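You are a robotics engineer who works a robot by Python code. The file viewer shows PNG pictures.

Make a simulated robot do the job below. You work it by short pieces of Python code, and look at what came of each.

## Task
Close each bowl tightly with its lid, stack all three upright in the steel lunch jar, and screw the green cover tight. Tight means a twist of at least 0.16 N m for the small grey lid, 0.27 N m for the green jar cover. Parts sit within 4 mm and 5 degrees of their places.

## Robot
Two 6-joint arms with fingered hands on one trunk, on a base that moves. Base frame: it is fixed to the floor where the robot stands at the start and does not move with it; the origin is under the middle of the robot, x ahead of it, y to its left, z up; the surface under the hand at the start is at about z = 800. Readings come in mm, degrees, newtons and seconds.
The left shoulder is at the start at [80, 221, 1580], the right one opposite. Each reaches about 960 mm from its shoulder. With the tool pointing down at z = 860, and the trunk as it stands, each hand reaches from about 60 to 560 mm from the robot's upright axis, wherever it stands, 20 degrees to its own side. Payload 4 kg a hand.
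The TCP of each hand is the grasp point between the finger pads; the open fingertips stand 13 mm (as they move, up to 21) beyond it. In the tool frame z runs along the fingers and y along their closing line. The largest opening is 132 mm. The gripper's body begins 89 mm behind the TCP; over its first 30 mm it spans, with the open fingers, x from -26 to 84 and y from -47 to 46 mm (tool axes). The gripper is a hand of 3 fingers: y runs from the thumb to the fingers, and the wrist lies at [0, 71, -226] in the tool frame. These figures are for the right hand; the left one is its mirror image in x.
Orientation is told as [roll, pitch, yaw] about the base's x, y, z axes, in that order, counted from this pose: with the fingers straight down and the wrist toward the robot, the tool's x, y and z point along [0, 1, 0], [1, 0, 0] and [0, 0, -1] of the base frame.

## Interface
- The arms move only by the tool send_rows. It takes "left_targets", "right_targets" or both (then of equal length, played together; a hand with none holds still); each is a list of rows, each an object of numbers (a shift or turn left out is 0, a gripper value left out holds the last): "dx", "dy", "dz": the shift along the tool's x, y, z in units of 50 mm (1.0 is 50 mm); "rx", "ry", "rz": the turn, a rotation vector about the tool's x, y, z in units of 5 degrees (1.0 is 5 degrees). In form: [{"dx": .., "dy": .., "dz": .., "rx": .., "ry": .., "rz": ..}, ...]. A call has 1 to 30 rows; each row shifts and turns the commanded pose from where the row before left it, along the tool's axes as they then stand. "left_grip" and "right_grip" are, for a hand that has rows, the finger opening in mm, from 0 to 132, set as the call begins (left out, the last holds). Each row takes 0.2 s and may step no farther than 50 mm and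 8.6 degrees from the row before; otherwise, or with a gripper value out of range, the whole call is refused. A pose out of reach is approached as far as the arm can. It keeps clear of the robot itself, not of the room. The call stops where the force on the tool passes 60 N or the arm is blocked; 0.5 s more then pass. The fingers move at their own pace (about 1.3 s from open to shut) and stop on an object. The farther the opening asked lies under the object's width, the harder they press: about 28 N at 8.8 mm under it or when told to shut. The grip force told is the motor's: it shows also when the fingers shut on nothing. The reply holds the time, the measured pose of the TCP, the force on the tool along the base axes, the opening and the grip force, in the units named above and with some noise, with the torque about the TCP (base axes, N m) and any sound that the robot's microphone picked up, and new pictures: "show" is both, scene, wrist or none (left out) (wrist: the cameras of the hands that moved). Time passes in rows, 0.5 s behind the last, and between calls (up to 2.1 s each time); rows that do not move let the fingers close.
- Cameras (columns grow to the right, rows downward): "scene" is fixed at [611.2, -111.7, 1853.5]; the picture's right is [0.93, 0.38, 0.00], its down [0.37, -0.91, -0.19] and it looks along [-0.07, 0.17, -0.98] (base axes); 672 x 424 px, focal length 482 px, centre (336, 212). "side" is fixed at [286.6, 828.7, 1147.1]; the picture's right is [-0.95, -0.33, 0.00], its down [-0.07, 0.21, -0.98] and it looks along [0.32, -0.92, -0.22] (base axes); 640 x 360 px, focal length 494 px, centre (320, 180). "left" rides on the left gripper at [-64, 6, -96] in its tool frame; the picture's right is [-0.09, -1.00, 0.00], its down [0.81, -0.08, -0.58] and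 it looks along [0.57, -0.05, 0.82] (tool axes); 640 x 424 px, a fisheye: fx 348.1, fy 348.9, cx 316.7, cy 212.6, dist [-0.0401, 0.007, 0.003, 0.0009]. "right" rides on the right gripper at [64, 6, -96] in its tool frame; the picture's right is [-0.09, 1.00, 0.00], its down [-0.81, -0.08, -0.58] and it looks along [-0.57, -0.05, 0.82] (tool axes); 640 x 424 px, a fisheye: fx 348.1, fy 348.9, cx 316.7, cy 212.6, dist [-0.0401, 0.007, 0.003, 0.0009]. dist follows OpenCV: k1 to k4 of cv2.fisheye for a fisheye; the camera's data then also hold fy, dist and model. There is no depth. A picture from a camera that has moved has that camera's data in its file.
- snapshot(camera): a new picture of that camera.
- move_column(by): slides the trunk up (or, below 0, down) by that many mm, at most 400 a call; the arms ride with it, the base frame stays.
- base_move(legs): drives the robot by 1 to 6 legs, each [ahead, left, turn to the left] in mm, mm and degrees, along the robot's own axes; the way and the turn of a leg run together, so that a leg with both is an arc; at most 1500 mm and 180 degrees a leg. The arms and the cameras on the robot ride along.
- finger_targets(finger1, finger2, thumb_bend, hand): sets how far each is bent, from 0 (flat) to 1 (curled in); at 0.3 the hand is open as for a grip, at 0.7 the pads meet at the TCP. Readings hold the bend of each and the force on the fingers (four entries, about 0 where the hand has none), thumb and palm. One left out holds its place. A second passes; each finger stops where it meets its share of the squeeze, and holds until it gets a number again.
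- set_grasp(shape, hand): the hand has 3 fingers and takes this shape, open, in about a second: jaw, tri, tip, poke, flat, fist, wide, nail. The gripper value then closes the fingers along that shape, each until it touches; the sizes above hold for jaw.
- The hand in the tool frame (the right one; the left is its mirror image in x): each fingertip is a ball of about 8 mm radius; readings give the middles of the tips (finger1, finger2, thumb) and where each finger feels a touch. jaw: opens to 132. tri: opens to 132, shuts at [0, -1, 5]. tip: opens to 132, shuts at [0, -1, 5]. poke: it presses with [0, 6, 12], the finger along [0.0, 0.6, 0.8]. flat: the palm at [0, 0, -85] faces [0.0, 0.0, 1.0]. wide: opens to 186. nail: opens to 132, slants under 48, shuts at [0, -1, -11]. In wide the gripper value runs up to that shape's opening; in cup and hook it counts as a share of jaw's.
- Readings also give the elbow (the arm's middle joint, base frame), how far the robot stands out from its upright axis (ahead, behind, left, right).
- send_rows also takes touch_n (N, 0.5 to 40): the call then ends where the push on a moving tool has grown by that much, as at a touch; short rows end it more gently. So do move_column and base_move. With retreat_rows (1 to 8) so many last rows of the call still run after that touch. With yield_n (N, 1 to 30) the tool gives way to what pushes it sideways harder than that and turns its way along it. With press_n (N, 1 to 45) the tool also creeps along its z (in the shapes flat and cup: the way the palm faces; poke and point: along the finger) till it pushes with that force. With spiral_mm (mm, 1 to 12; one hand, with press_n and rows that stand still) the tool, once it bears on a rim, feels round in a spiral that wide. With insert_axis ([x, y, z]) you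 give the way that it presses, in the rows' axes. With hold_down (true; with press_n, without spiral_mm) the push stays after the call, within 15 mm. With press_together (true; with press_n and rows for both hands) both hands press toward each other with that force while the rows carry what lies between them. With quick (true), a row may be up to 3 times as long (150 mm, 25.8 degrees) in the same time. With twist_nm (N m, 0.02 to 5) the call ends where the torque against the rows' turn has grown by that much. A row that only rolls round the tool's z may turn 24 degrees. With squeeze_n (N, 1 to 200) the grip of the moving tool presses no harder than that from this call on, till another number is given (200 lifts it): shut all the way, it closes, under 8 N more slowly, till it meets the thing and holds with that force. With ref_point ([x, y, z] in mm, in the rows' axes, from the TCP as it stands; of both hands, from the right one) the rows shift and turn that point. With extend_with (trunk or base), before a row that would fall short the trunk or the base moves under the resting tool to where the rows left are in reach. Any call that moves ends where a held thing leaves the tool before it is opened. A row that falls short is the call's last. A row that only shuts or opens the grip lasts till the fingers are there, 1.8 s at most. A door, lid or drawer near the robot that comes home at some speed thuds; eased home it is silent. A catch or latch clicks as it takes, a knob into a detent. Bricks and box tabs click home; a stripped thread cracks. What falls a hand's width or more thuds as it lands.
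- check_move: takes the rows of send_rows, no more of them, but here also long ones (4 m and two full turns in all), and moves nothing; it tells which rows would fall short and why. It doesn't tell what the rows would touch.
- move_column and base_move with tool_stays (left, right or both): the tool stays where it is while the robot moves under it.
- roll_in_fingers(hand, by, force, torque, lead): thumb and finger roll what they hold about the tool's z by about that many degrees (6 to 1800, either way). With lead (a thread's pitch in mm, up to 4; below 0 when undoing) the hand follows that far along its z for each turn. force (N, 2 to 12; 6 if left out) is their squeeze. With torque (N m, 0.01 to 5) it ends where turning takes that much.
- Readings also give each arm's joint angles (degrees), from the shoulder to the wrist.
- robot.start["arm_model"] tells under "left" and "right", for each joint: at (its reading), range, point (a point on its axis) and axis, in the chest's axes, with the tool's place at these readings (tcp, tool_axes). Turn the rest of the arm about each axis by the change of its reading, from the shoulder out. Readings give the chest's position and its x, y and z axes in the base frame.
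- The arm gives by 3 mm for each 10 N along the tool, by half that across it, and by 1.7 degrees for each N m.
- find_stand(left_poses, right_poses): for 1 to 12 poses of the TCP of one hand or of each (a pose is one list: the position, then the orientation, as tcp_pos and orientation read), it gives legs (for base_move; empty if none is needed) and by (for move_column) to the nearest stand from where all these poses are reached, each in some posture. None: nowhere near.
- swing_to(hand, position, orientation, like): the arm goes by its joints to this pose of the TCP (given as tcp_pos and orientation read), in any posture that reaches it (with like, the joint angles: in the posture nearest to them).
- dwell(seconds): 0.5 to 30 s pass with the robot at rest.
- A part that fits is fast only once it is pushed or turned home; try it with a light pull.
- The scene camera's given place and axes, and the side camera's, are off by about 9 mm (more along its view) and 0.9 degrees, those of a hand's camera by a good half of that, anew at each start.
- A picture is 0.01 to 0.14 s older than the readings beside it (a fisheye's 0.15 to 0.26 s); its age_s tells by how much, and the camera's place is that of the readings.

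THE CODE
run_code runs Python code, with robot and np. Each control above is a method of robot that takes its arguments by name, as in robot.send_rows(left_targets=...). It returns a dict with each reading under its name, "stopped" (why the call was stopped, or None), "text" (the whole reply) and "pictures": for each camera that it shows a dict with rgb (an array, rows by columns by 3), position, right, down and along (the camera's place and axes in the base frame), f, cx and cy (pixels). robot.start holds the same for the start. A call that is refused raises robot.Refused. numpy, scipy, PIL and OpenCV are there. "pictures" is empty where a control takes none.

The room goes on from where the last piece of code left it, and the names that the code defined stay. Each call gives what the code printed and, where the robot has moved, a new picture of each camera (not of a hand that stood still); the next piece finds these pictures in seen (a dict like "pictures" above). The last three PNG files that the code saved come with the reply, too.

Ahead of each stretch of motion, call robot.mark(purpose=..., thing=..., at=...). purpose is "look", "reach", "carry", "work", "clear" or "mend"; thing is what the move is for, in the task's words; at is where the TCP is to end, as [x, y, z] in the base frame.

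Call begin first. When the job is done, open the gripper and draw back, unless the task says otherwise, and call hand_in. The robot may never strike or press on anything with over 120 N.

Request:
begin()

```text
The code runs in /workdir/runs/start0.
time_s: 0.0
left_tcp_pos: [728.5, 222.2, 1049.1]
left_orientation: [0.0, -28.6, -0.1]
left_wrist_force: [0.9, -0.3, -0.2]
left_wrist_torque: [0.02, 0.01, -0.01]
left_opening: 131.9
left_grasp_force: 0.0
left_shape: jaw
left_bend: [0.3, 0.3, 0.3]
left_finger forces: [0.0, 0.0, 0.1, 0.0, 0.1, 0.1]
left_fingertips: [[-12.4, 73.6, 5.1], [12.1, 74.5, 5.2], [0.0, -74.2, 3.8]]
left_joint angles: [0.0, 36.6, 0.0, 56.8, 0.0, -104.6, 0.0]
left_elbow: [337.0, 222.4, 1300.2]
right_tcp_pos: [660.0, -171.3, 1043.5]
right_orientation: [0.0, 0.0, -0.1]
right_wrist_force: [-0.2, 0.7, 0.2]
right_wrist_torque: [0.02, -0.01, 0.04]
right_opening: 132.0
right_grasp_force: 0.1
right_shape: jaw
right_bend: [0.3, 0.3, 0.3]
right_finger forces: [0.0, 0.0, 0.0, 0.0, 0.1, 0.0]
right_fingertips: [[12.3, 74.4, 5.0], [-12.4, 73.6, 4.7], [0.3, -74.5, 3.7]]
right_joint angles: [-4.4, 54.2, 0.0, 21.9, 3.1, -115.8, 4.8]
right_elbow: [408.5, -197.0, 1392.4]
trunk travel left (down, up): [-832.0, 8.0]
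robot x, y, heading: [-1.8, 2.5, 0.1]
stands out: [807.0, 290.0, 293.0, 298.0]
chest position: [6.1, 0.6, 1580.0]
chest axes: [[1.0, 0.0, -0.0039], [0.0, 1.0, -0.0001], [0.0039, 0.0001, 1.0]]
at 0 s; pictures: scene, right, left, side
```

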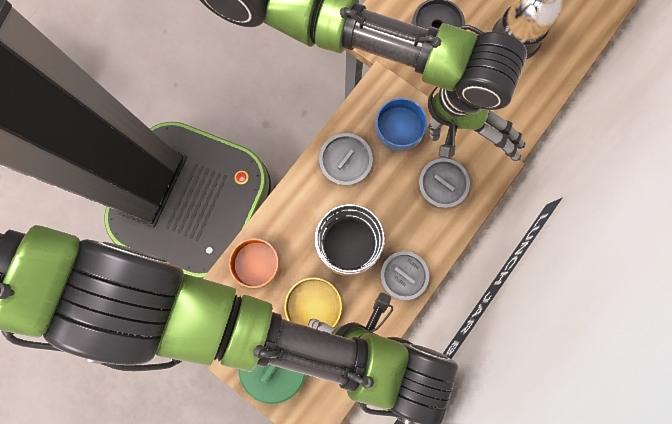

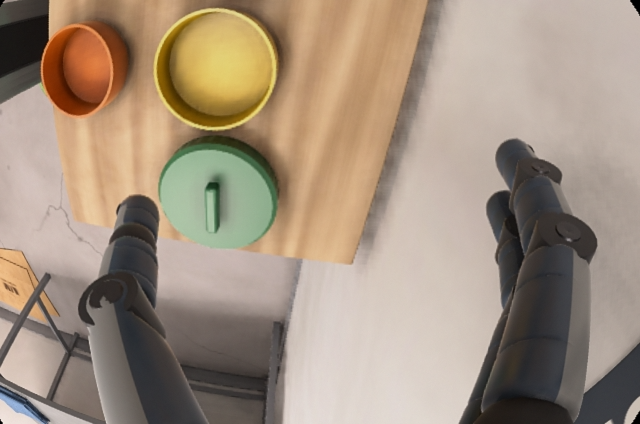

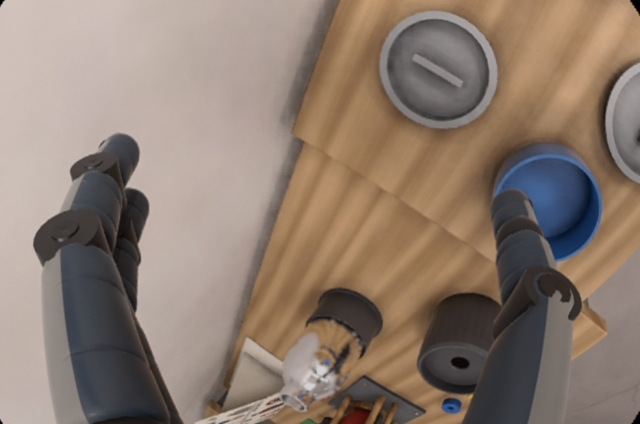

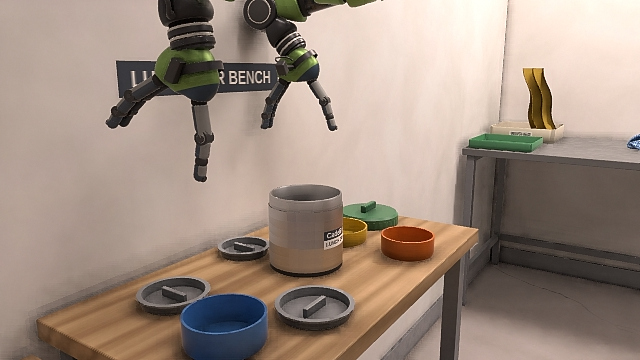

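```python
import numpy as np, cv2, json
from PIL import Image
S=robot.start
print(S.keys())
for k,v in S.items():
    if k not in('pictures','text'): print(k,v)
P0=S['pictures']
for k,v in P0.items():
    print(k,{a:(b if a!='rgb' else b.shape) for a,b in v.items()})
    Image.fromarray(v['rgb']).save(f'start_{k}.png')
def crop(img,x0,y0,x1,y1,s,name):
    c=img[y0:y1,x0:x1]
    c=cv2.resize(c,None,fx=s,fy=s,interpolation=cv2.INTER_CUBIC)
    Image.fromarray(c).save(name)
crop(P0['scene']['rgb'],210,80,490,424,4,'a.png')
crop(P0['side']['rgb'],120,170,460,360,4,'b.png')
```

```text
dict_keys(['stopped', 'text', 'time_s', 'left_tcp_pos', 'left_orientation', 'left_wrist_force', 'left_wrist_torque', 'left_opening', 'left_grasp_force', 'left_shape', 'left_bend', 'left_finger forces', 'left_fingertips', 'left_joint angles', 'left_elbow', 'right_tcp_pos', 'right_orientation', 'right_wrist_force', 'right_wrist_torque', 'right_opening', 'right_grasp_force', 'right_shape', 'right_bend', 'right_finger forces', 'right_fingertips', 'right_joint angles', 'right_elbow', 'trunk travel left (down, up)', 'robot x, y, heading', 'stands out', 'chest position', 'chest axes', 'pictures', 'arm_model'])
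stopped None
time_s 0.0
left_tcp_pos [728.5, 222.2, 1049.1]
left_orientation [0.0, -28.6, -0.1]
left_wrist_force [0.9, -0.3, -0.2]
left_wrist_torque [0.02, 0.01, -0.01]
left_opening 131.9
left_grasp_force 0.0
left_shape jaw
left_bend [0.3, 0.3, 0.3]
left_finger forces [0.0, 0.0, 0.1, 0.0, 0.1, 0.1]
left_fingertips [[-12.4, 73.6, 5.1], [12.1, 74.5, 5.2], [0.0, -74.2, 3.8]]
left_joint angles [0.0, 36.6, 0.0, 56.8, 0.0, -104.6, 0.0]
left_elbow [337.0, 222.4, 1300.2]
right_tcp_pos [660.0, -171.3, 1043.5]
right_orientation [0.0, 0.0, -0.1]
right_wrist_force [-0.2, 0.7, 0.2]
right_wrist_torque [0.02, -0.01, 0.04]
right_opening 132.0
right_grasp_force 0.1
right_shape jaw
right_bend [0.3, 0.3, 0.3]
right_finger forces [0.0, 0.0, 0.0, 0.0, 0.1, 0.0]
right_fingertips [[12.3, 74.4, 5.0], [-12.4, 73.6, 4.7], [0.3, -74.5, 3.7]]
right_joint angles [-4.4, 54.2, 0.0, 21.9, 3.1, -115.8, 4.8]
right_elbow [408.5, -197.0, 1392.4]
trunk travel left (down, up) [-832.0, 8.0]
robot x, y, heading [-1.8, 2.5, 0.1]
stands out [807.0, 290.0, 293.0, 298.0]
chest position [6.1, 0.6, 1580.0]
chest axes [[1.0, 0.0, -0.0039], [0.0, 1.0, -0.0001], [0.0039, 0.0001, 1.0]]
arm_model {'left': {'at': [0.0, 36.61, 0.0, 56.77, 0.0, -104.58, -0.01], 'range': [[-107.0, 107.0], [-66.0, 124.0], [0.0, 0.0], [2.0, 147.0], [-164.0, 164.0], [-115.0, 115.0], [-172.0, 172.0]], 'point': [[73.5, 220.6, 104.1], [73.9, 220.6, 0.5], [141.3, 220.6, -89.6], [329.0, 220.6, -276.9], [440.7, 220.6, -307.9], [672.8, 220.6, -293.3], [659.4, 220.6, -362.0]], 'axis': [[-0.0039, -0.0001, 1.0], [0.0, -1.0, -0.0001], [0.0, 0.0, 0.0], [0.0, -1.0, -0.0001], [-0.998, 0.0, -0.0629], [0.0, -1.0, -0.0002], [0.1903, -0.0002, 0.9817]], 'slides': [False, False, False, False, False, False, False], 'tcp': [720.4, 220.7, -524.9], 'tool_axes': [[0.0001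, 1.0, 0.0002], [0.8744, -0.0002, 0.4852], [0.4852, 0.0001, -0.8744]]}, 'right': {'at': [-4.41, 54.19, 0.0, 21.89, 3.14, -115.84, 4.75], 'range': [[-107.0, 107.0], [-66.0, 124.0], [0.0, 0.0], [2.0, 147.0], [-164.0, 164.0], [-115.0, 115.0], [-172.0, 172.0]], 'point': [[73.5, -221.1, 104.0], [73.9, -221.1, 0.4], [165.1, -214.0, -65.1], [399.9, -195.9, -187.0], [497.0, -188.5, -249.8], [722.2, -171.1, -304.9], [677.6, -171.1, -358.8]], 'axis': [[0.0039, 0.0001, -1.0], [0.0769, -0.997, 0.0002], [0.0, 0.0, 0.0], [0.0769, -0.997, 0.0002], [0.9687, 0.0747, -0.2369], [0.0639, -0.9966, -0.053], [-0.6382, 0.0, -0.7699]], 'slides': [False, False, False, False, False, False, False], 'tcp': [652.9, -171.1, -530.9], 'tool_axes': [[-0.0001, 1.0, 0.0001], [1.0, 0.0001, 0.006], [0.006, 0.0001, -1.0]]}}
scene {'position': array([ 611.2, -111.7, 1853.5]), 'right': array([0.9265, 0.3762, 0.    ]), 'down': array([ 0.3697, -0.9105, -0.1851]), 'along': array([-0.0696,  0.1715, -0.9827]), 'f': 482.3, 'cx': 336.0, 'cy': 212.0, 'age_s': 0.029, 'rgb': (424, 672, 3)}
right {'position': array([ 667.2, -105.8, 1141.9]), 'right': array([ 0.9957, -0.0928, -0.0025]), 'down': array([-0.0745, -0.8145,  0.5752]), 'along': array([-0.0553, -0.5726, -0.818 ]), 'f': 348.1, 'cx': 316.7, 'cy': 212.6, 'fy': 348.9, 'dist': array([-0.0401,  0.007 ,  0.003 ,  0.0009]), 'model': 'fisheye', 'age_s': 0.237, 'rgb': (424, 640, 3)}
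left {'position': array([ 687.7,  157.8, 1135.9]), 'right': array([-0.8744, -0.0926, -0.4764]), 'down': array([-0.3415,  0.8149,  0.4683]), 'along': array([ 0.3448,  0.5721, -0.7441]), 'f': 348.1, 'cx': 316.7, 'cy': 212.6, 'fy': 348.9, 'dist': array([-0.0401,  0.007 ,  0.003 ,  0.0009]), 'model': 'fisheye', 'age_s': 0.202, 'rgb': (424, 640, 3)}
side {'position': array([ 286.6,  828.7, 1147.1]), 'right': array([-0.9457, -0.325 ,  0.    ]), 'down': array([-0.0715,  0.208 , -0.9755]), 'along': array([ 0.3171, -0.9225, -0.22  ]), 'f': 494.5, 'cx': 320.0, 'cy': 180.0, 'age_s': 0.02, 'rgb': (360, 640, 3)}
at 0 s; pictures: start_side.png, a.png, b.png
```

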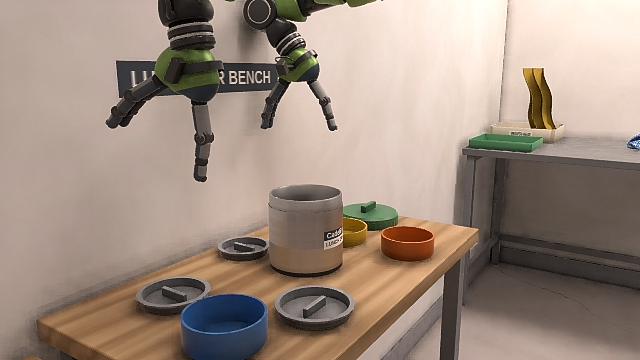

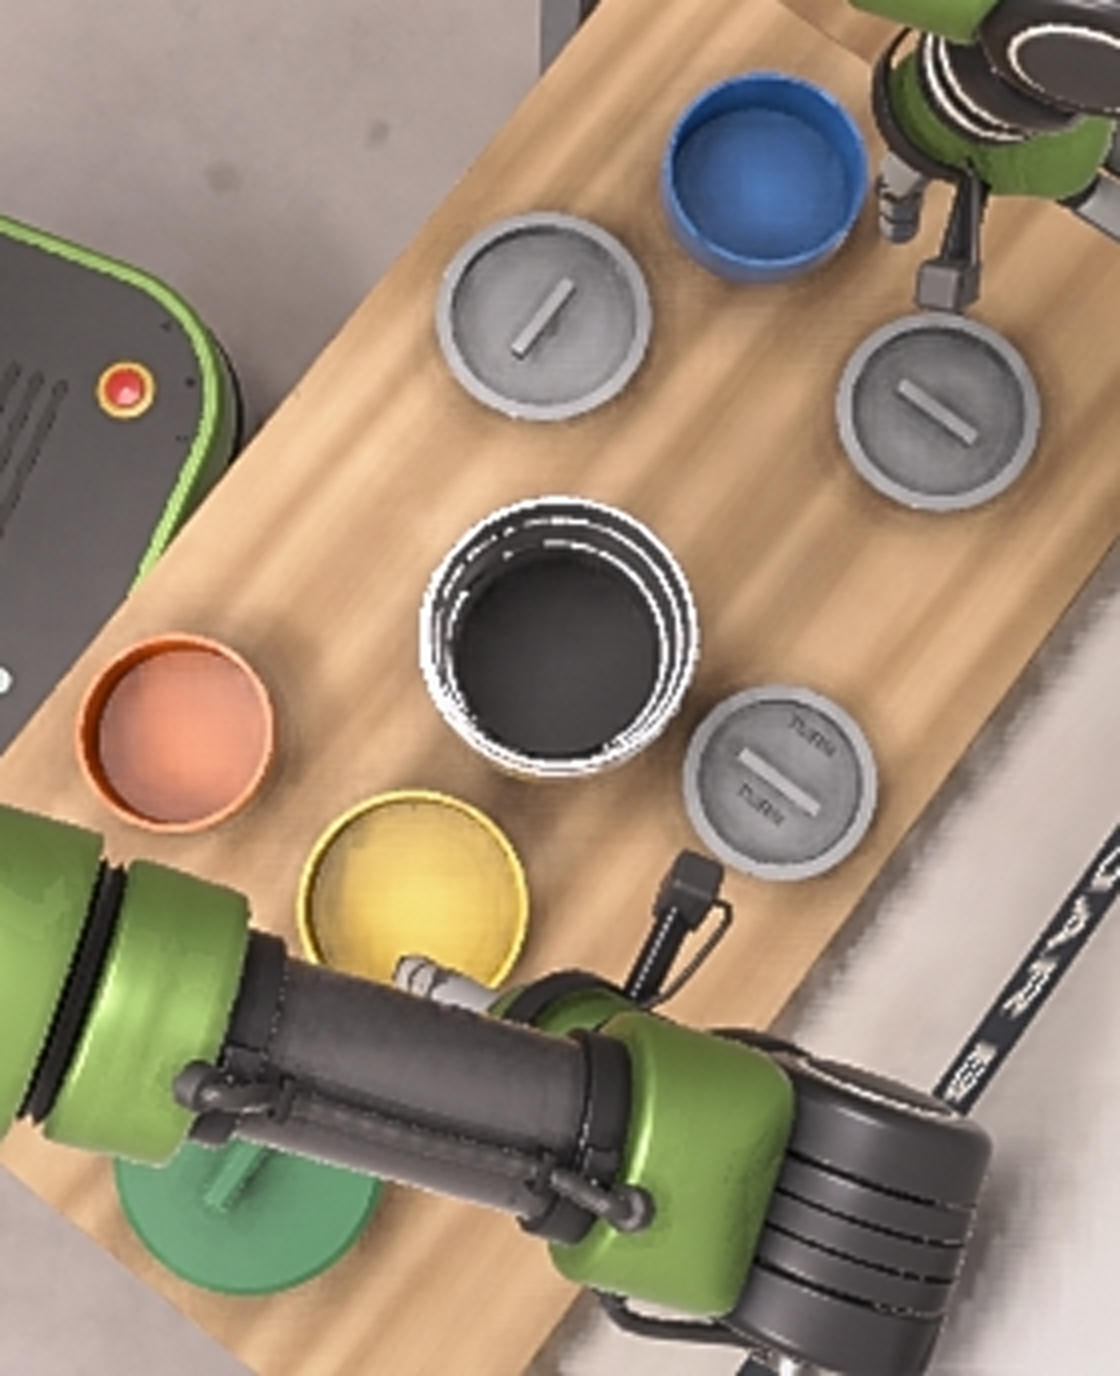

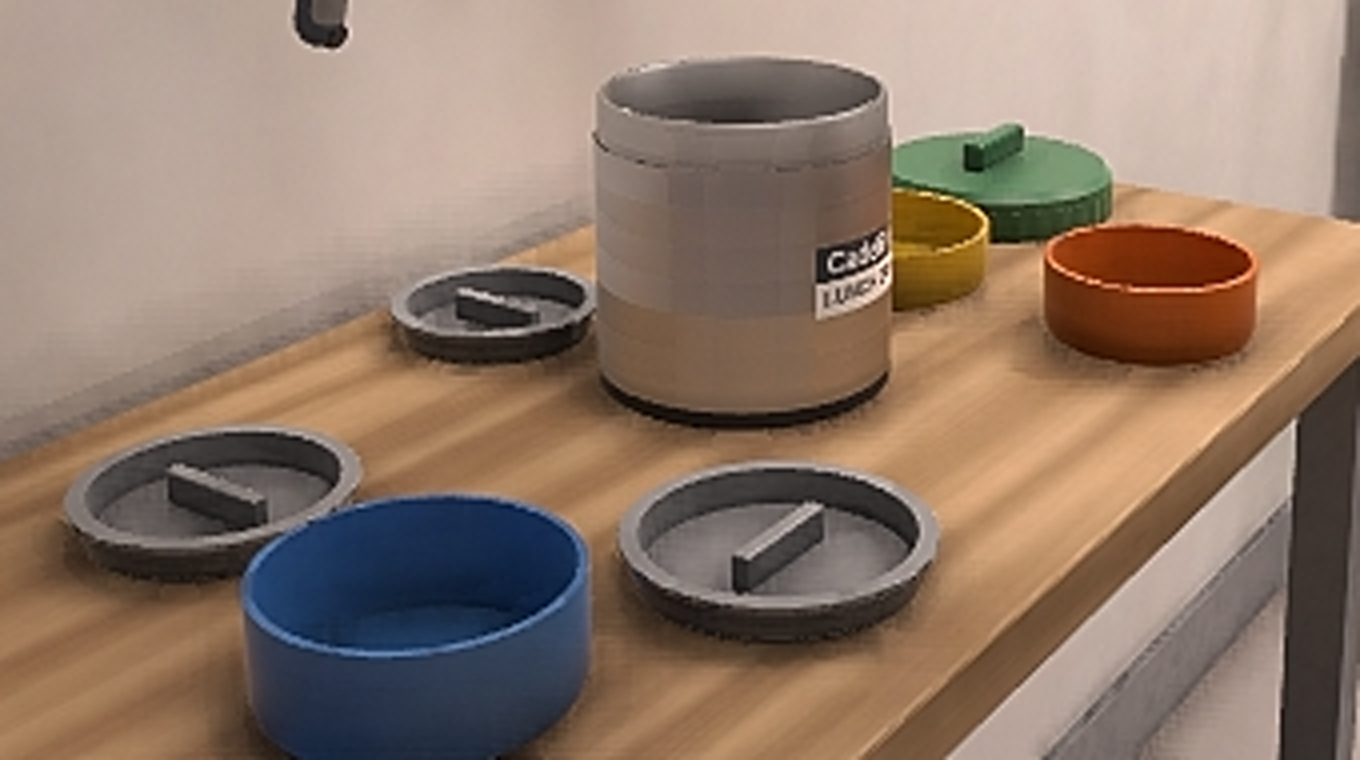

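```python
def snap(cam,n=1):
    ims=[]
    for i in range(n):
        r=robot.snapshot(camera=cam)
        p=r['pictures'][cam]
        ims.append(p['rgb'].astype(np.float32))
    q=dict(p); q['rgb']=np.clip(np.mean(ims,0)+0.5,0,255).astype(np.uint8); q['f32']=np.mean(ims,0)
    return q
r=robot.snapshot(camera='scene'); print(r.keys()); print(r['text'])
A={c:snap(c,6) for c in ['scene','side','left','right']}
print(robot.snapshot(camera='scene')['text'])
crop(A['right']['rgb'],20,0,380,280,4,'a.png')
crop(A['left']['rgb'],340,0,640,280,4,'b.png')
crop(A['side']['rgb'],200,170,460,300,6,'c.png')
```

```text
dict_keys(['stopped', 'text', 'taken', 'pictures'])
taken
taken
at 0 s; pictures: a.png, b.png, c.png
```

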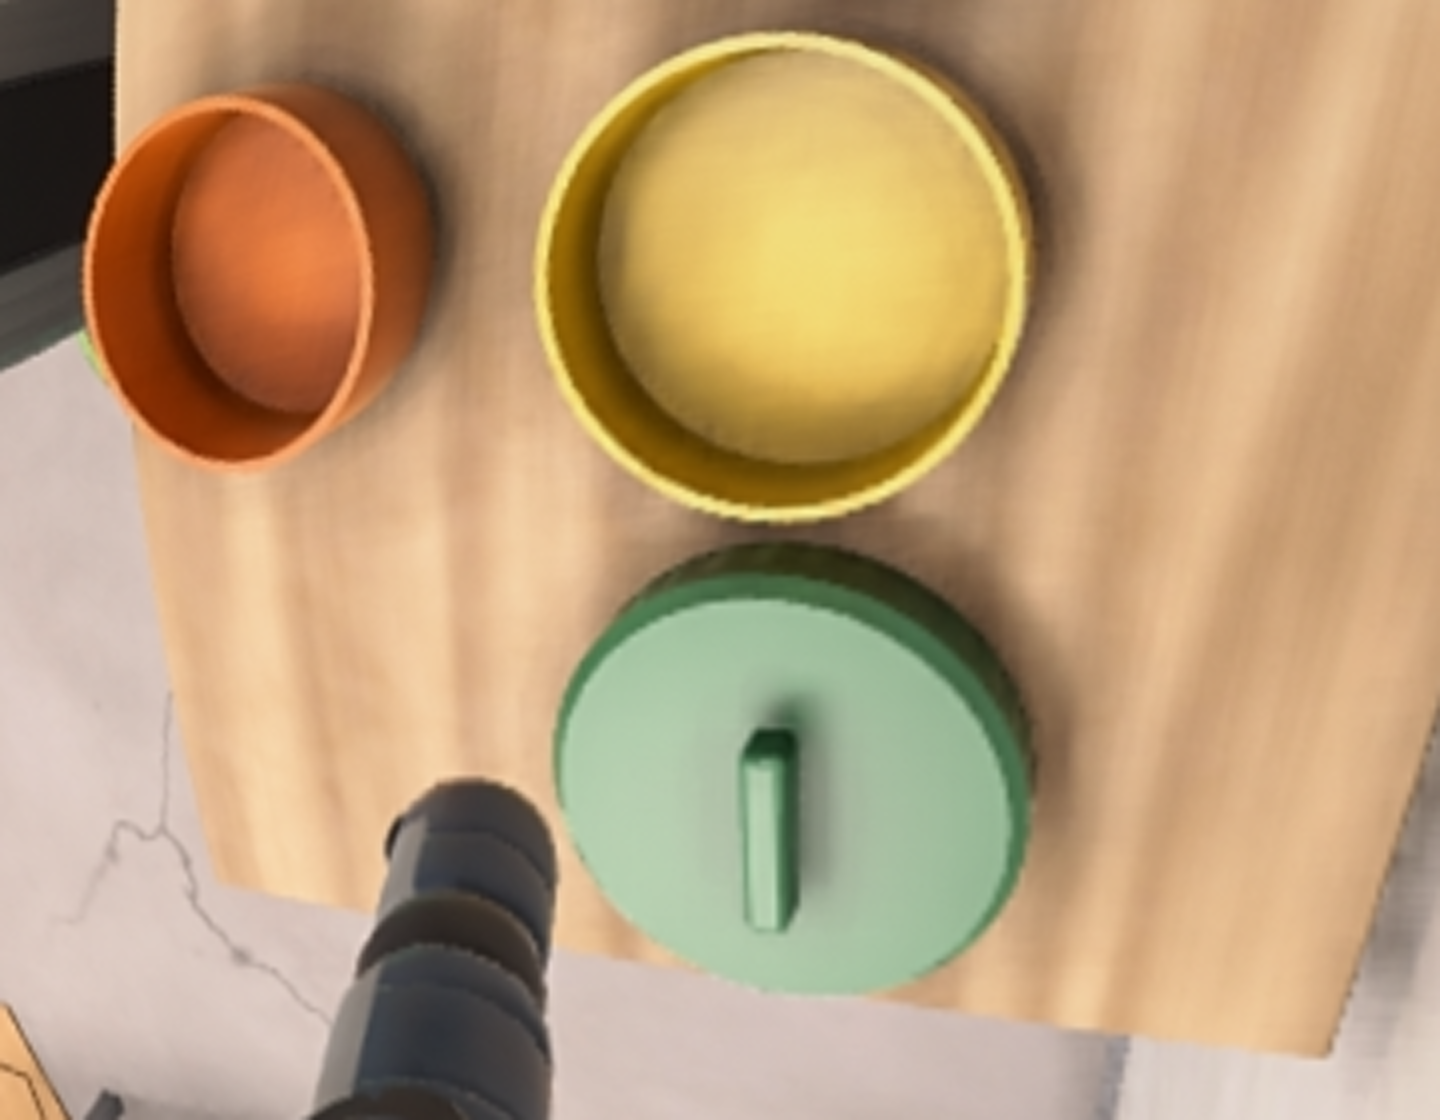

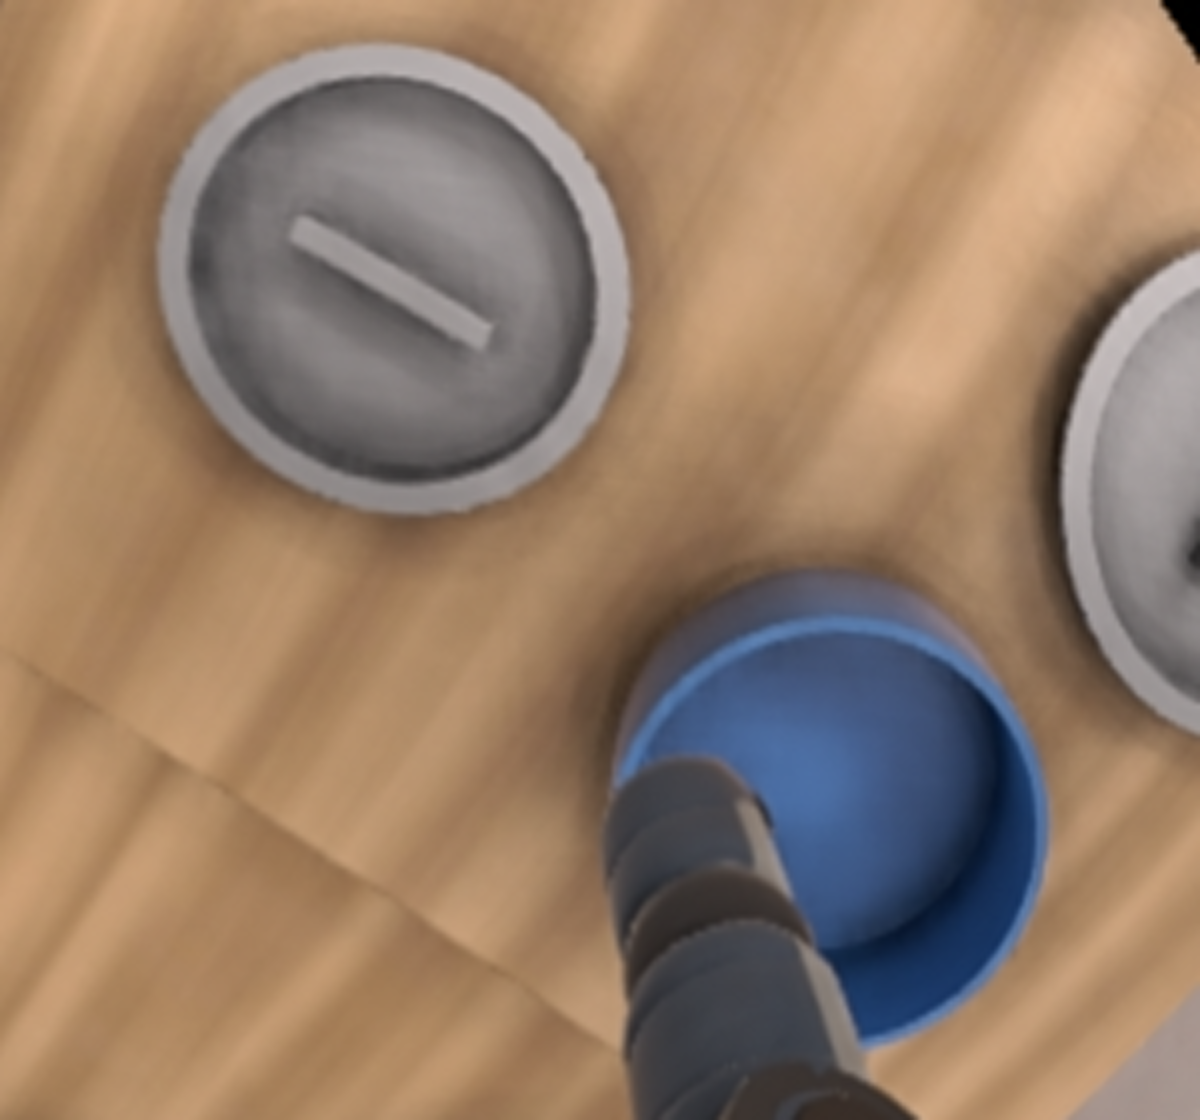

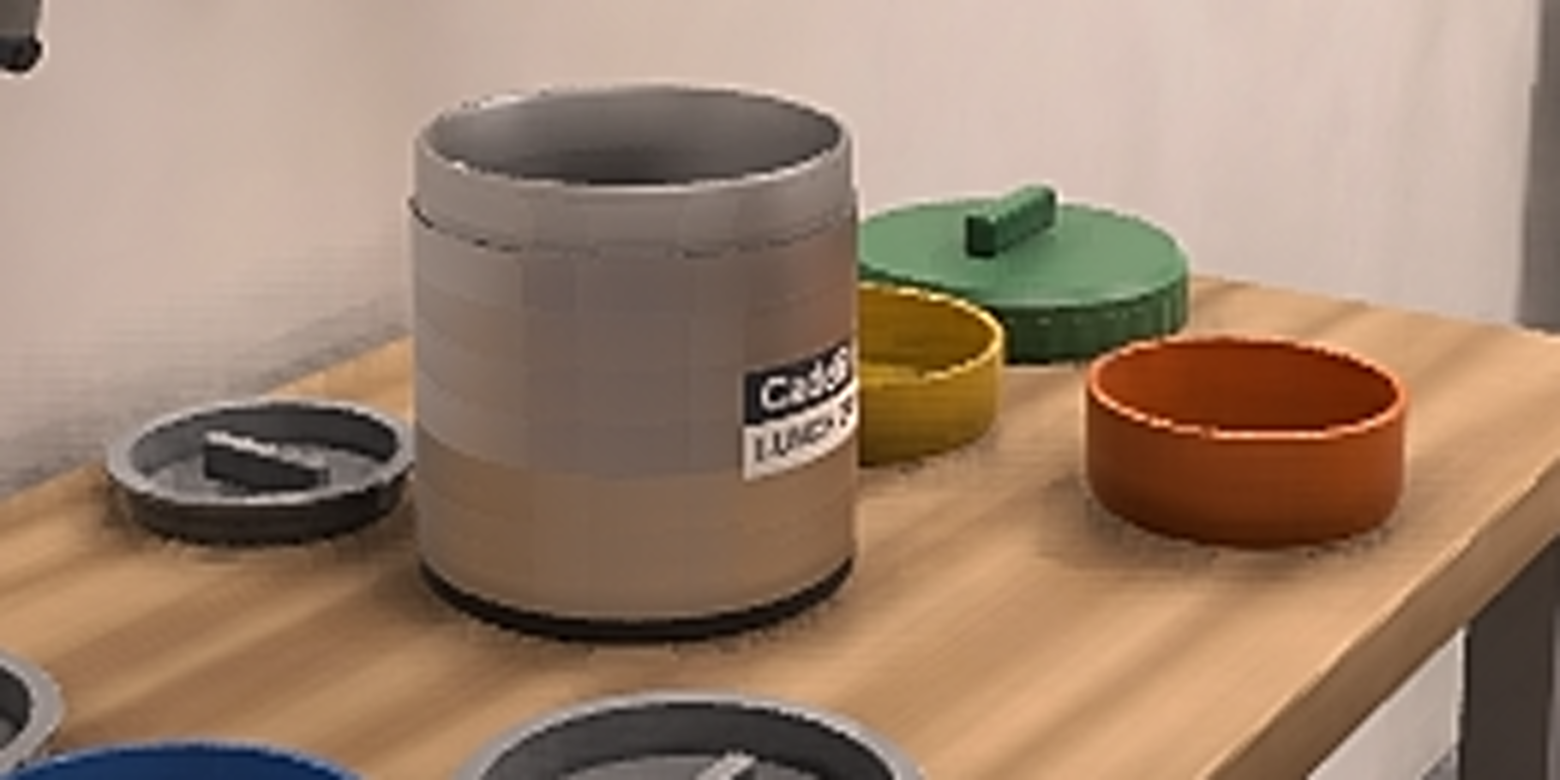

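```python
from scipy.spatial.transform import Rotation as Rot
from scipy.optimize import least_squares
from scipy.ndimage import map_coordinates, gaussian_filter
def camR(c): 
    R=np.array([c['right'],c['down'],c['along']],float)
    U,_,Vt=np.linalg.svd(R); return U@Vt
def proj(c,X,d=None):
    X=np.atleast_2d(X).astype(float)
    Y=(X-c['position'])@camR(c).T
    if d is not None:
        Y=(Y-d[:3])@Rot.from_rotvec(np.radians(d[3:6])).as_matrix()
    if c.get('model')=='fisheye':
        r=np.hypot(Y[:,0],Y[:,1])+1e-9; th=np.arctan2(r,Y[:,2]); k=c['dist']
        td=th*(1+k[0]*th**2+k[1]*th**4+k[2]*th**6+k[3]*th**8)
        return np.c_[c['cx']+c['f']*td*Y[:,0]/r, c['cy']+c['fy']*td*Y[:,1]/r]
    return np.c_[c['cx']+c['f']*Y[:,0]/Y[:,2], c['cy']+c['f']*Y[:,1]/Y[:,2]]
def ray(c,uv,d=None):
    uv=np.atleast_2d(uv).astype(float)
    if c.get('model')=='fisheye':
        x=(uv[:,0]-c['cx'])/c['f']; y=(uv[:,1]-c['cy'])/c['fy']; td=np.hypot(x,y)+1e-12; th=td.copy(); k=c['dist']
        for i in range(12): th=td/(1+k[0]*th**2+k[1]*th**4+k[2]*th**6+k[3]*th**8)
        Y=np.c_[np.sin(th)*x/td,np.sin(th)*y/td,np.cos(th)]
    else:
        Y=np.c_[(uv[:,0]-c['cx'])/c['f'],(uv[:,1]-c['cy'])/c['f'],np.ones(len(uv))]
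    o=np.zeros(3)
    if d is not None:
        Y=Y@Rot.from_rotvec(np.radians(d[3:6])).as_matrix().T; o=d[:3]
    R=camR(c); D=Y@R
    return c['position']+o@R, D/np.linalg.norm(D,axis=1)[:,None]
def onz(c,uv,z,d=None):
    o,D=ray(c,uv,d); return o+D*((z-o[2])/D[:,2])[:,None]
def tri(obs):
    M=np.zeros((3,3)); b=np.zeros(3)
    for c,uv,d in obs:
        o,D=ray(c,uv,d); Q=np.eye(3)-np.outer(D[0],D[0]); M+=Q; b+=Q@o
    return np.linalg.solve(M,b)
sc=lambda x,y:(210+(x+.5)/4-.5,80+(y+.5)/4-.5)
sd=lambda x,y:(120+(x+.5)/4-.5,170+(y+.5)/4-.5)
rt=lambda x,y:(20+(x+.5)/4-.5,(y+.5)/4-.5)
lf=lambda x,y:(340+(x+.5)/4-.5,(y+.5)/4-.5)
pts={'blue':[('scene',sc(766,170)),('side',sd(416,572)),('left',lf(830,832))],
'lidA':[('scene',sc(544,316)),('side',sd(778,533)),],
'lidB':[('scene',sc(938,412)),('side',sd(214,490)),('left',lf(394,280))],
'lidS':[('scene',sc(780,783)),('side',sd(494,303))],
'jar':[('scene',sc(559,636)),('side',sd(742,90))],
'orange':[('scene',sc(176,733)),('side',sd(1151,257)),('right',rt(228,282))],
'yellow':[('scene',sc(414,903)),('right',rt(782,278))],
'green':[('scene',sc(249,1165)),('side',sd(995,168)),('right',rt(790,790))]}
for k,v in pts.items():
    X=tri([(A[c],uv,None) for c,uv in v]); print(k,X.round(1),[(proj(A[c],X)[0]-uv).round(1) for c,uv in v])
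crop(A['scene']['rgb'],305,195,440,310,10,'a.png')
```

```text
blue [597.5 300.6 832. ] [array([-1.3,  4.1]), array([ 4. , -0.3]), array([-7.6, 10.1])]
lidA [512.7 192.8 808.2] [array([0.7, 0. ]), array([1.1, 0. ])]
lidB [737.3 216.2 802.5] [array([-0.9,  3.7]), array([ 3.6, -0.8]), array([-5.6, 10.6])]
lidS [ 7.295e+02 -5.000e-01  8.046e+02] [array([ 1.5, -0.1]), array([1.6, 0.2])]
jar [592.3  12.2 927.9] [array([1.7, 0. ]), array([1.8, 0. ])]
orange [ 419.9 -107.6  833.1] [array([-1. ,  3.4]), array([ 3. , -2.1]), array([  3. , -10.4])]
yellow [ 574.4 -141.9  863. ] [array([0.3, 4.6]), array([-6.3, -8.4])]
green [ 541.6 -291.9  817.1] [array([-0.2,  1.6]), array([ 2.9, -2.2]), array([ 4.3, -7.6])]
at 0 s; pictures: a.png
```

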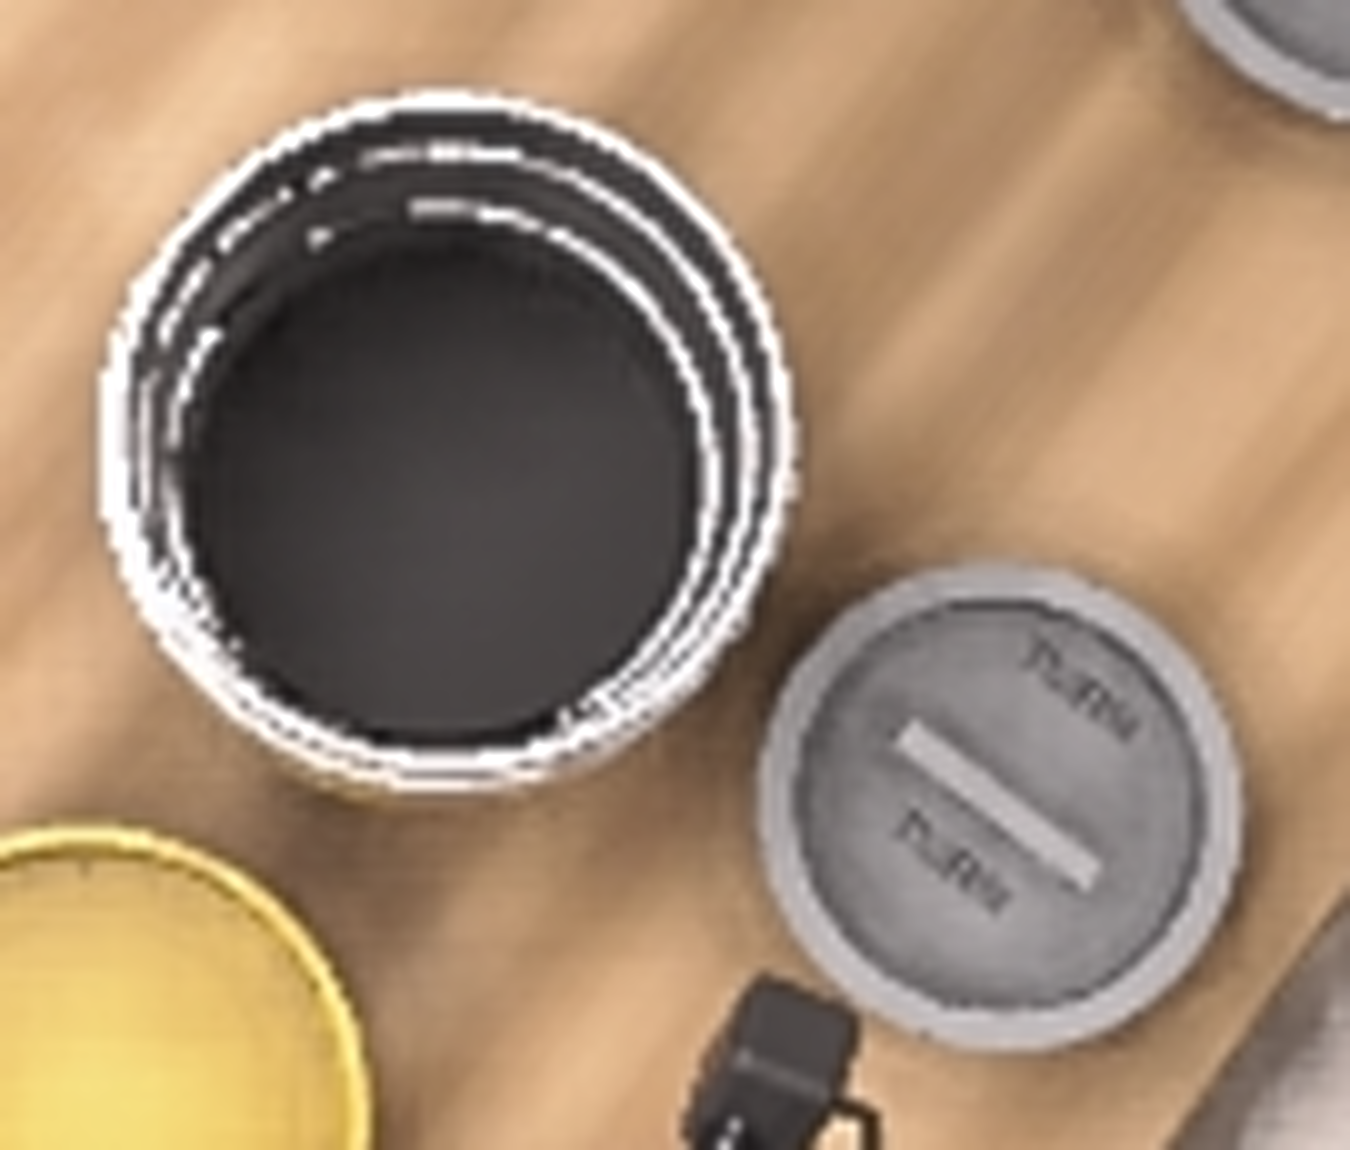

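```python
def circ(p,n=90,a0=0,a1=360):
    a=np.radians(np.linspace(a0,a1,n,endpoint=False)); return np.c_[p[0]+p[3]*np.cos(a),p[1]+p[3]*np.sin(a),np.full(n,p[2])]
def edge_refine(c,p,d=None,w=3.0,n=120,a0=0,a1=360,thr=6,pol=None):
    img=c.get('f32',c['rgb'].astype(np.float32))
    U=proj(c,circ(p,n,a0,a1),d); U2=proj(c,circ([p[0],p[1],p[2],p[3]+0.5],n,a0,a1),d)
    T=proj(c,circ(p,n,a0+0.5,a1+0.5),d)-U; T/=np.linalg.norm(T,axis=1)[:,None]
    N=np.c_[-T[:,1],T[:,0]]; N*=np.sign(((U2-U)*N).sum(1))[:,None]
    s=np.arange(-w-1,w+1.01,0.1); out=[]
    for u,nn,t in zip(U,N,T):
        if not(3<u[0]<img.shape[1]-4 and 3<u[1]<img.shape[0]-4): continue
        prof=0
        for o in(-1,0,1):
            q=u+o*t*0.8+s[:,None]*nn
            prof=prof+np.stack([map_coordinates(img[...,k],[q[:,1],q[:,0]],order=1,mode='nearest') for k in range(3)],1)/3
        dp=(prof[10:]-prof[:-10]); ss=(s[10:]+s[:-10])/2
        g=np.linalg.norm(dp,axis=1) if pol is None else dp@np.array(pol)
        g=gaussian_filter(g,2)
        i=np.argmax(g)
        if 0<i<len(g)-1 and g[i]>thr: out.append(u+ss[i]*nn)
    return np.array(out)
def cres(c,p,uv,d=None):
    # signed pixel distance to the projected circle
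    X=onz(c,uv,p[2],d); v=X[:,:2]-p[:2]; r=np.linalg.norm(v,axis=1); e=v/r[:,None]
    Q=np.c_[p[:2]+e*p[3],np.full(len(r),p[2])]; t=np.c_[-e[:,1],e[:,0],0*r]
    U=proj(c,Q,d); T=proj(c,Q+t*0.2,d)-U; T/=np.linalg.norm(T,axis=1)[:,None]
    return (uv-U)[:,0]*T[:,1]-(uv-U)[:,1]*T[:,0]
def fit1(c,uv,p0,d=None,freez=False):
    p0=np.array(p0,float)
    if freez: 
        s=least_squares(lambda x:cres(c,x,uv,d),p0,loss='soft_l1',f_scale=0.3); return s.x,s.fun
    s=least_squares(lambda x:cres(c,np.array([x[0],x[1],p0[2],x[2]]),uv,d),p0[[0,1,3]],loss='cauchy',f_scale=0.3)
    return np.array([s.x[0],s.x[1],p0[2],s.x[2]]),s.fun
man={
('blue','scene'):[sc(766,72),sc(664,172),sc(868,168),sc(700,96),sc(840,100)],
('lidA','scene'):[sc(544,211),sc(436,316),sc(653,316),sc(544,421)],
('lidB','scene'):[sc(938,313),sc(836,412),sc(1041,412),sc(938,512)],
('lidS','scene'):[sc(780,686),sc(683,783),sc(878,783),sc(780,881)],
('jar','scene'):[sc(559,496),sc(420,636),sc(699,636),sc(559,777)],
('orange','scene'):[sc(176,634),sc(77,733),sc(275,733),sc(176,832)],
('yellow','scene'):[sc(414,789),sc(298,903),sc(530,903),sc(500,982)],
('green','scene'):[sc(116,1170),sc(249,1296),sc(381,1190),sc(160,1262)],
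('blue','side'):[sd(242,592),sd(592,556),sd(450,493),sd(385,660),sd(530,628)],
('lidA','side'):[sd(617,540),sd(940,530),sd(785,461),sd(778,610)],
('lidB','side'):[sd(64,508),sd(364,474),sd(240,426),sd(180,556)],
('lidS','side'):[sd(390,308),sd(500,265),sd(485,340),sd(590,285)],
('jar','side'):[sd(596,92),sd(889,88),sd(742,55),sd(742,126)],
('orange','side'):[sd(1043,255),sd(1259,262),sd(1145,224),sd(1160,293)],
('yellow','side'):[sd(895,188),sd(990,222),sd(895,256),sd(960,200),sd(960,245)],
('green','side'):[sd(895,148),sd(1113,175),sd(1000,207),sd(1060,140)],
('orange','right'):[rt(83,280),rt(374,290),rt(225,95),rt(235,473)],
('yellow','right'):[rt(534,275),rt(1028,280),rt(780,32),rt(785,523)],
('green','right'):[rt(555,755),rt(1030,810),rt(770,573),rt(640,612),rt(950,660)],
('lidB','left'):[lf(157,260),lf(631,300),lf(380,42),lf(410,516)],
('blue','left'):[lf(840,615),lf(1049,830),lf(880,1048),lf(625,765),lf(720,650)],
('lidA','left'):[lf(1060,490),lf(1196,248),lf(1196,735),lf(1100,330),lf(1100,650)],
}
z0={'blue':842,'lidA':817,'lidB':817,'lidS':817,'jar':930,'orange':840,'yellow':835,'green':825}
E={}
for (o,cn),uv in man.items():
    c=A[cn]; uv=np.array(uv); X=onz(c,uv,z0[o]); 
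    M=np.c_[2*X[:,:2],np.ones(len(X))]; s=np.linalg.lstsq(M,(X[:,:2]**2).sum(1),rcond=None)[0]
    p=np.array([s[0],s[1],z0[o],np.sqrt(s[2]+s[0]**2+s[1]**2)])
    p,_=fit1(c,uv,p)
    e=edge_refine(c,p,w=1.2)
    p2,res=fit1(c,e,p)
    e=edge_refine(c,p2,w=0.9); p2,res=fit1(c,e,p2)
    E[o,cn]=e[np.abs(res)<0.6]
    print(o,cn,p.round(1),p2.round(1),len(e),len(E[o,cn]),np.median(np.abs(res)).round(2))
def show(c,x0,y0,x1,y1,s,name,ptsl=(),curves=()):
    im=cv2.resize(c['rgb'][y0:y1,x0:x1],None,fx=s,fy=s,interpolation=cv2.INTER_CUBIC).copy()
    f=lambda u:((np.array(u)-[x0,y0]+.5)*s-.5)
    for e in ptsl:
        for u in np.atleast_2d(e): cv2.circle(im,tuple(int(round(v)) for v in f(u)),2,(255,0,0),-1)
    for e in curves:
        cv2.polylines(im,[np.round(f(e)*16).astype(np.int32)],True,(0,255,255),1,cv2.LINE_AA,4)
    Image.fromarray(im).save(name)
show(A['scene'],210,80,490,424,4,'a.png',[v for k,v in E.items() if k[1]=='scene'])
show(A['side'],120,170,460,360,4,'b.png',[v for k,v in E.items() if k[1]=='side'])
show(A['right'],20,0,380,280,4,'c.png',[v for k,v in E.items() if k[1]=='right'])
```

```text
blue scene [596.6 307.6 842.   56.5] [597.  307.6 842.   53.1] 115 93 0.14
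lidA scene [512.1 190.4 817.   60.8] [511.2 190.2 817.   60. ] 120 120 0.11
lidB scene [734.7 220.8 817.   56.7] [734.  221.3 817.   56.1] 120 120 0.1
lidS scene [725.4  -2.9 817.   51.8] [724.6  -2.6 817.   51.7] 120 118 0.1
jar scene [589.3  11.4 930.   67.7] [588.7   9.6 930.   66.3] 97 91 0.18
orange scene [420.  -99.9 840.   51.9] [420.9 -99.7 840.   49.9] 112 93 0.21
yellow scene [ 569.3 -135.3  835.    59.7] [ 569.1 -136.   835.    59.5] 62 56 0.1
green scene [ 539.8 -281.9  825.    69.1] [ 539.1 -281.3  825.    69.7] 72 62 0.1
blue side [591.9 317.7 842.   55.1] [593.3 317.2 842.   54.7] 74 53 0.13
lidA side [509.  207.1 817.   58.4] [509.3 206.3 817.   57.9] 105 101 0.14
lidB side [723.3 242.  817.   54.8] [725.8 239.5 817.   54.3] 92 88 0.17
lidS side [716.9  28.4 817.   49.3] [715.9  28.2 817.   47. ] 111 93 0.24
jar side [593.6  17.  930.   66. ] [594.2  16.6 930.   62.3] 110 99 0.13
orange side [421.  -72.8 840.   50.7] [423.5 -73.7 840.   48.8] 118 87 0.26
yellow side [ 564.  -100.1  835.    56.7] [ 564.7 -102.7  835.    55.4] 57 47 0.18
green side [ 539.5 -239.6  825.    70.1] [ 540.7 -246.2  825.    71.4] 92 62 0.32
orange right [ 413.5 -117.9  840.    52.6] [ 413.2 -117.8  840.    52.4] 93 93 0.2
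yellow right [ 565.9 -155.7  835.    60. ] [ 565.6 -155.3  835.    59.6] 120 119 0.17
green right [ 533.1 -303.7  825.    70.9] [ 533.3 -300.9  825.    70.9] 116 104 0.22
lidB left [733.1 202.9 817.   56.1] [733.1 202.9 817.   55.7] 120 118 0.11
blue left [594.3 287.7 842.   56.3] [595.  287.9 842.   56.1] 89 82 0.11
lidA left [511.6 171.3 817.   59.9] [511.7 171.4 817.   59.2] 46 46 0.09
at 0 s; pictures: a.png, b.png, c.png
```

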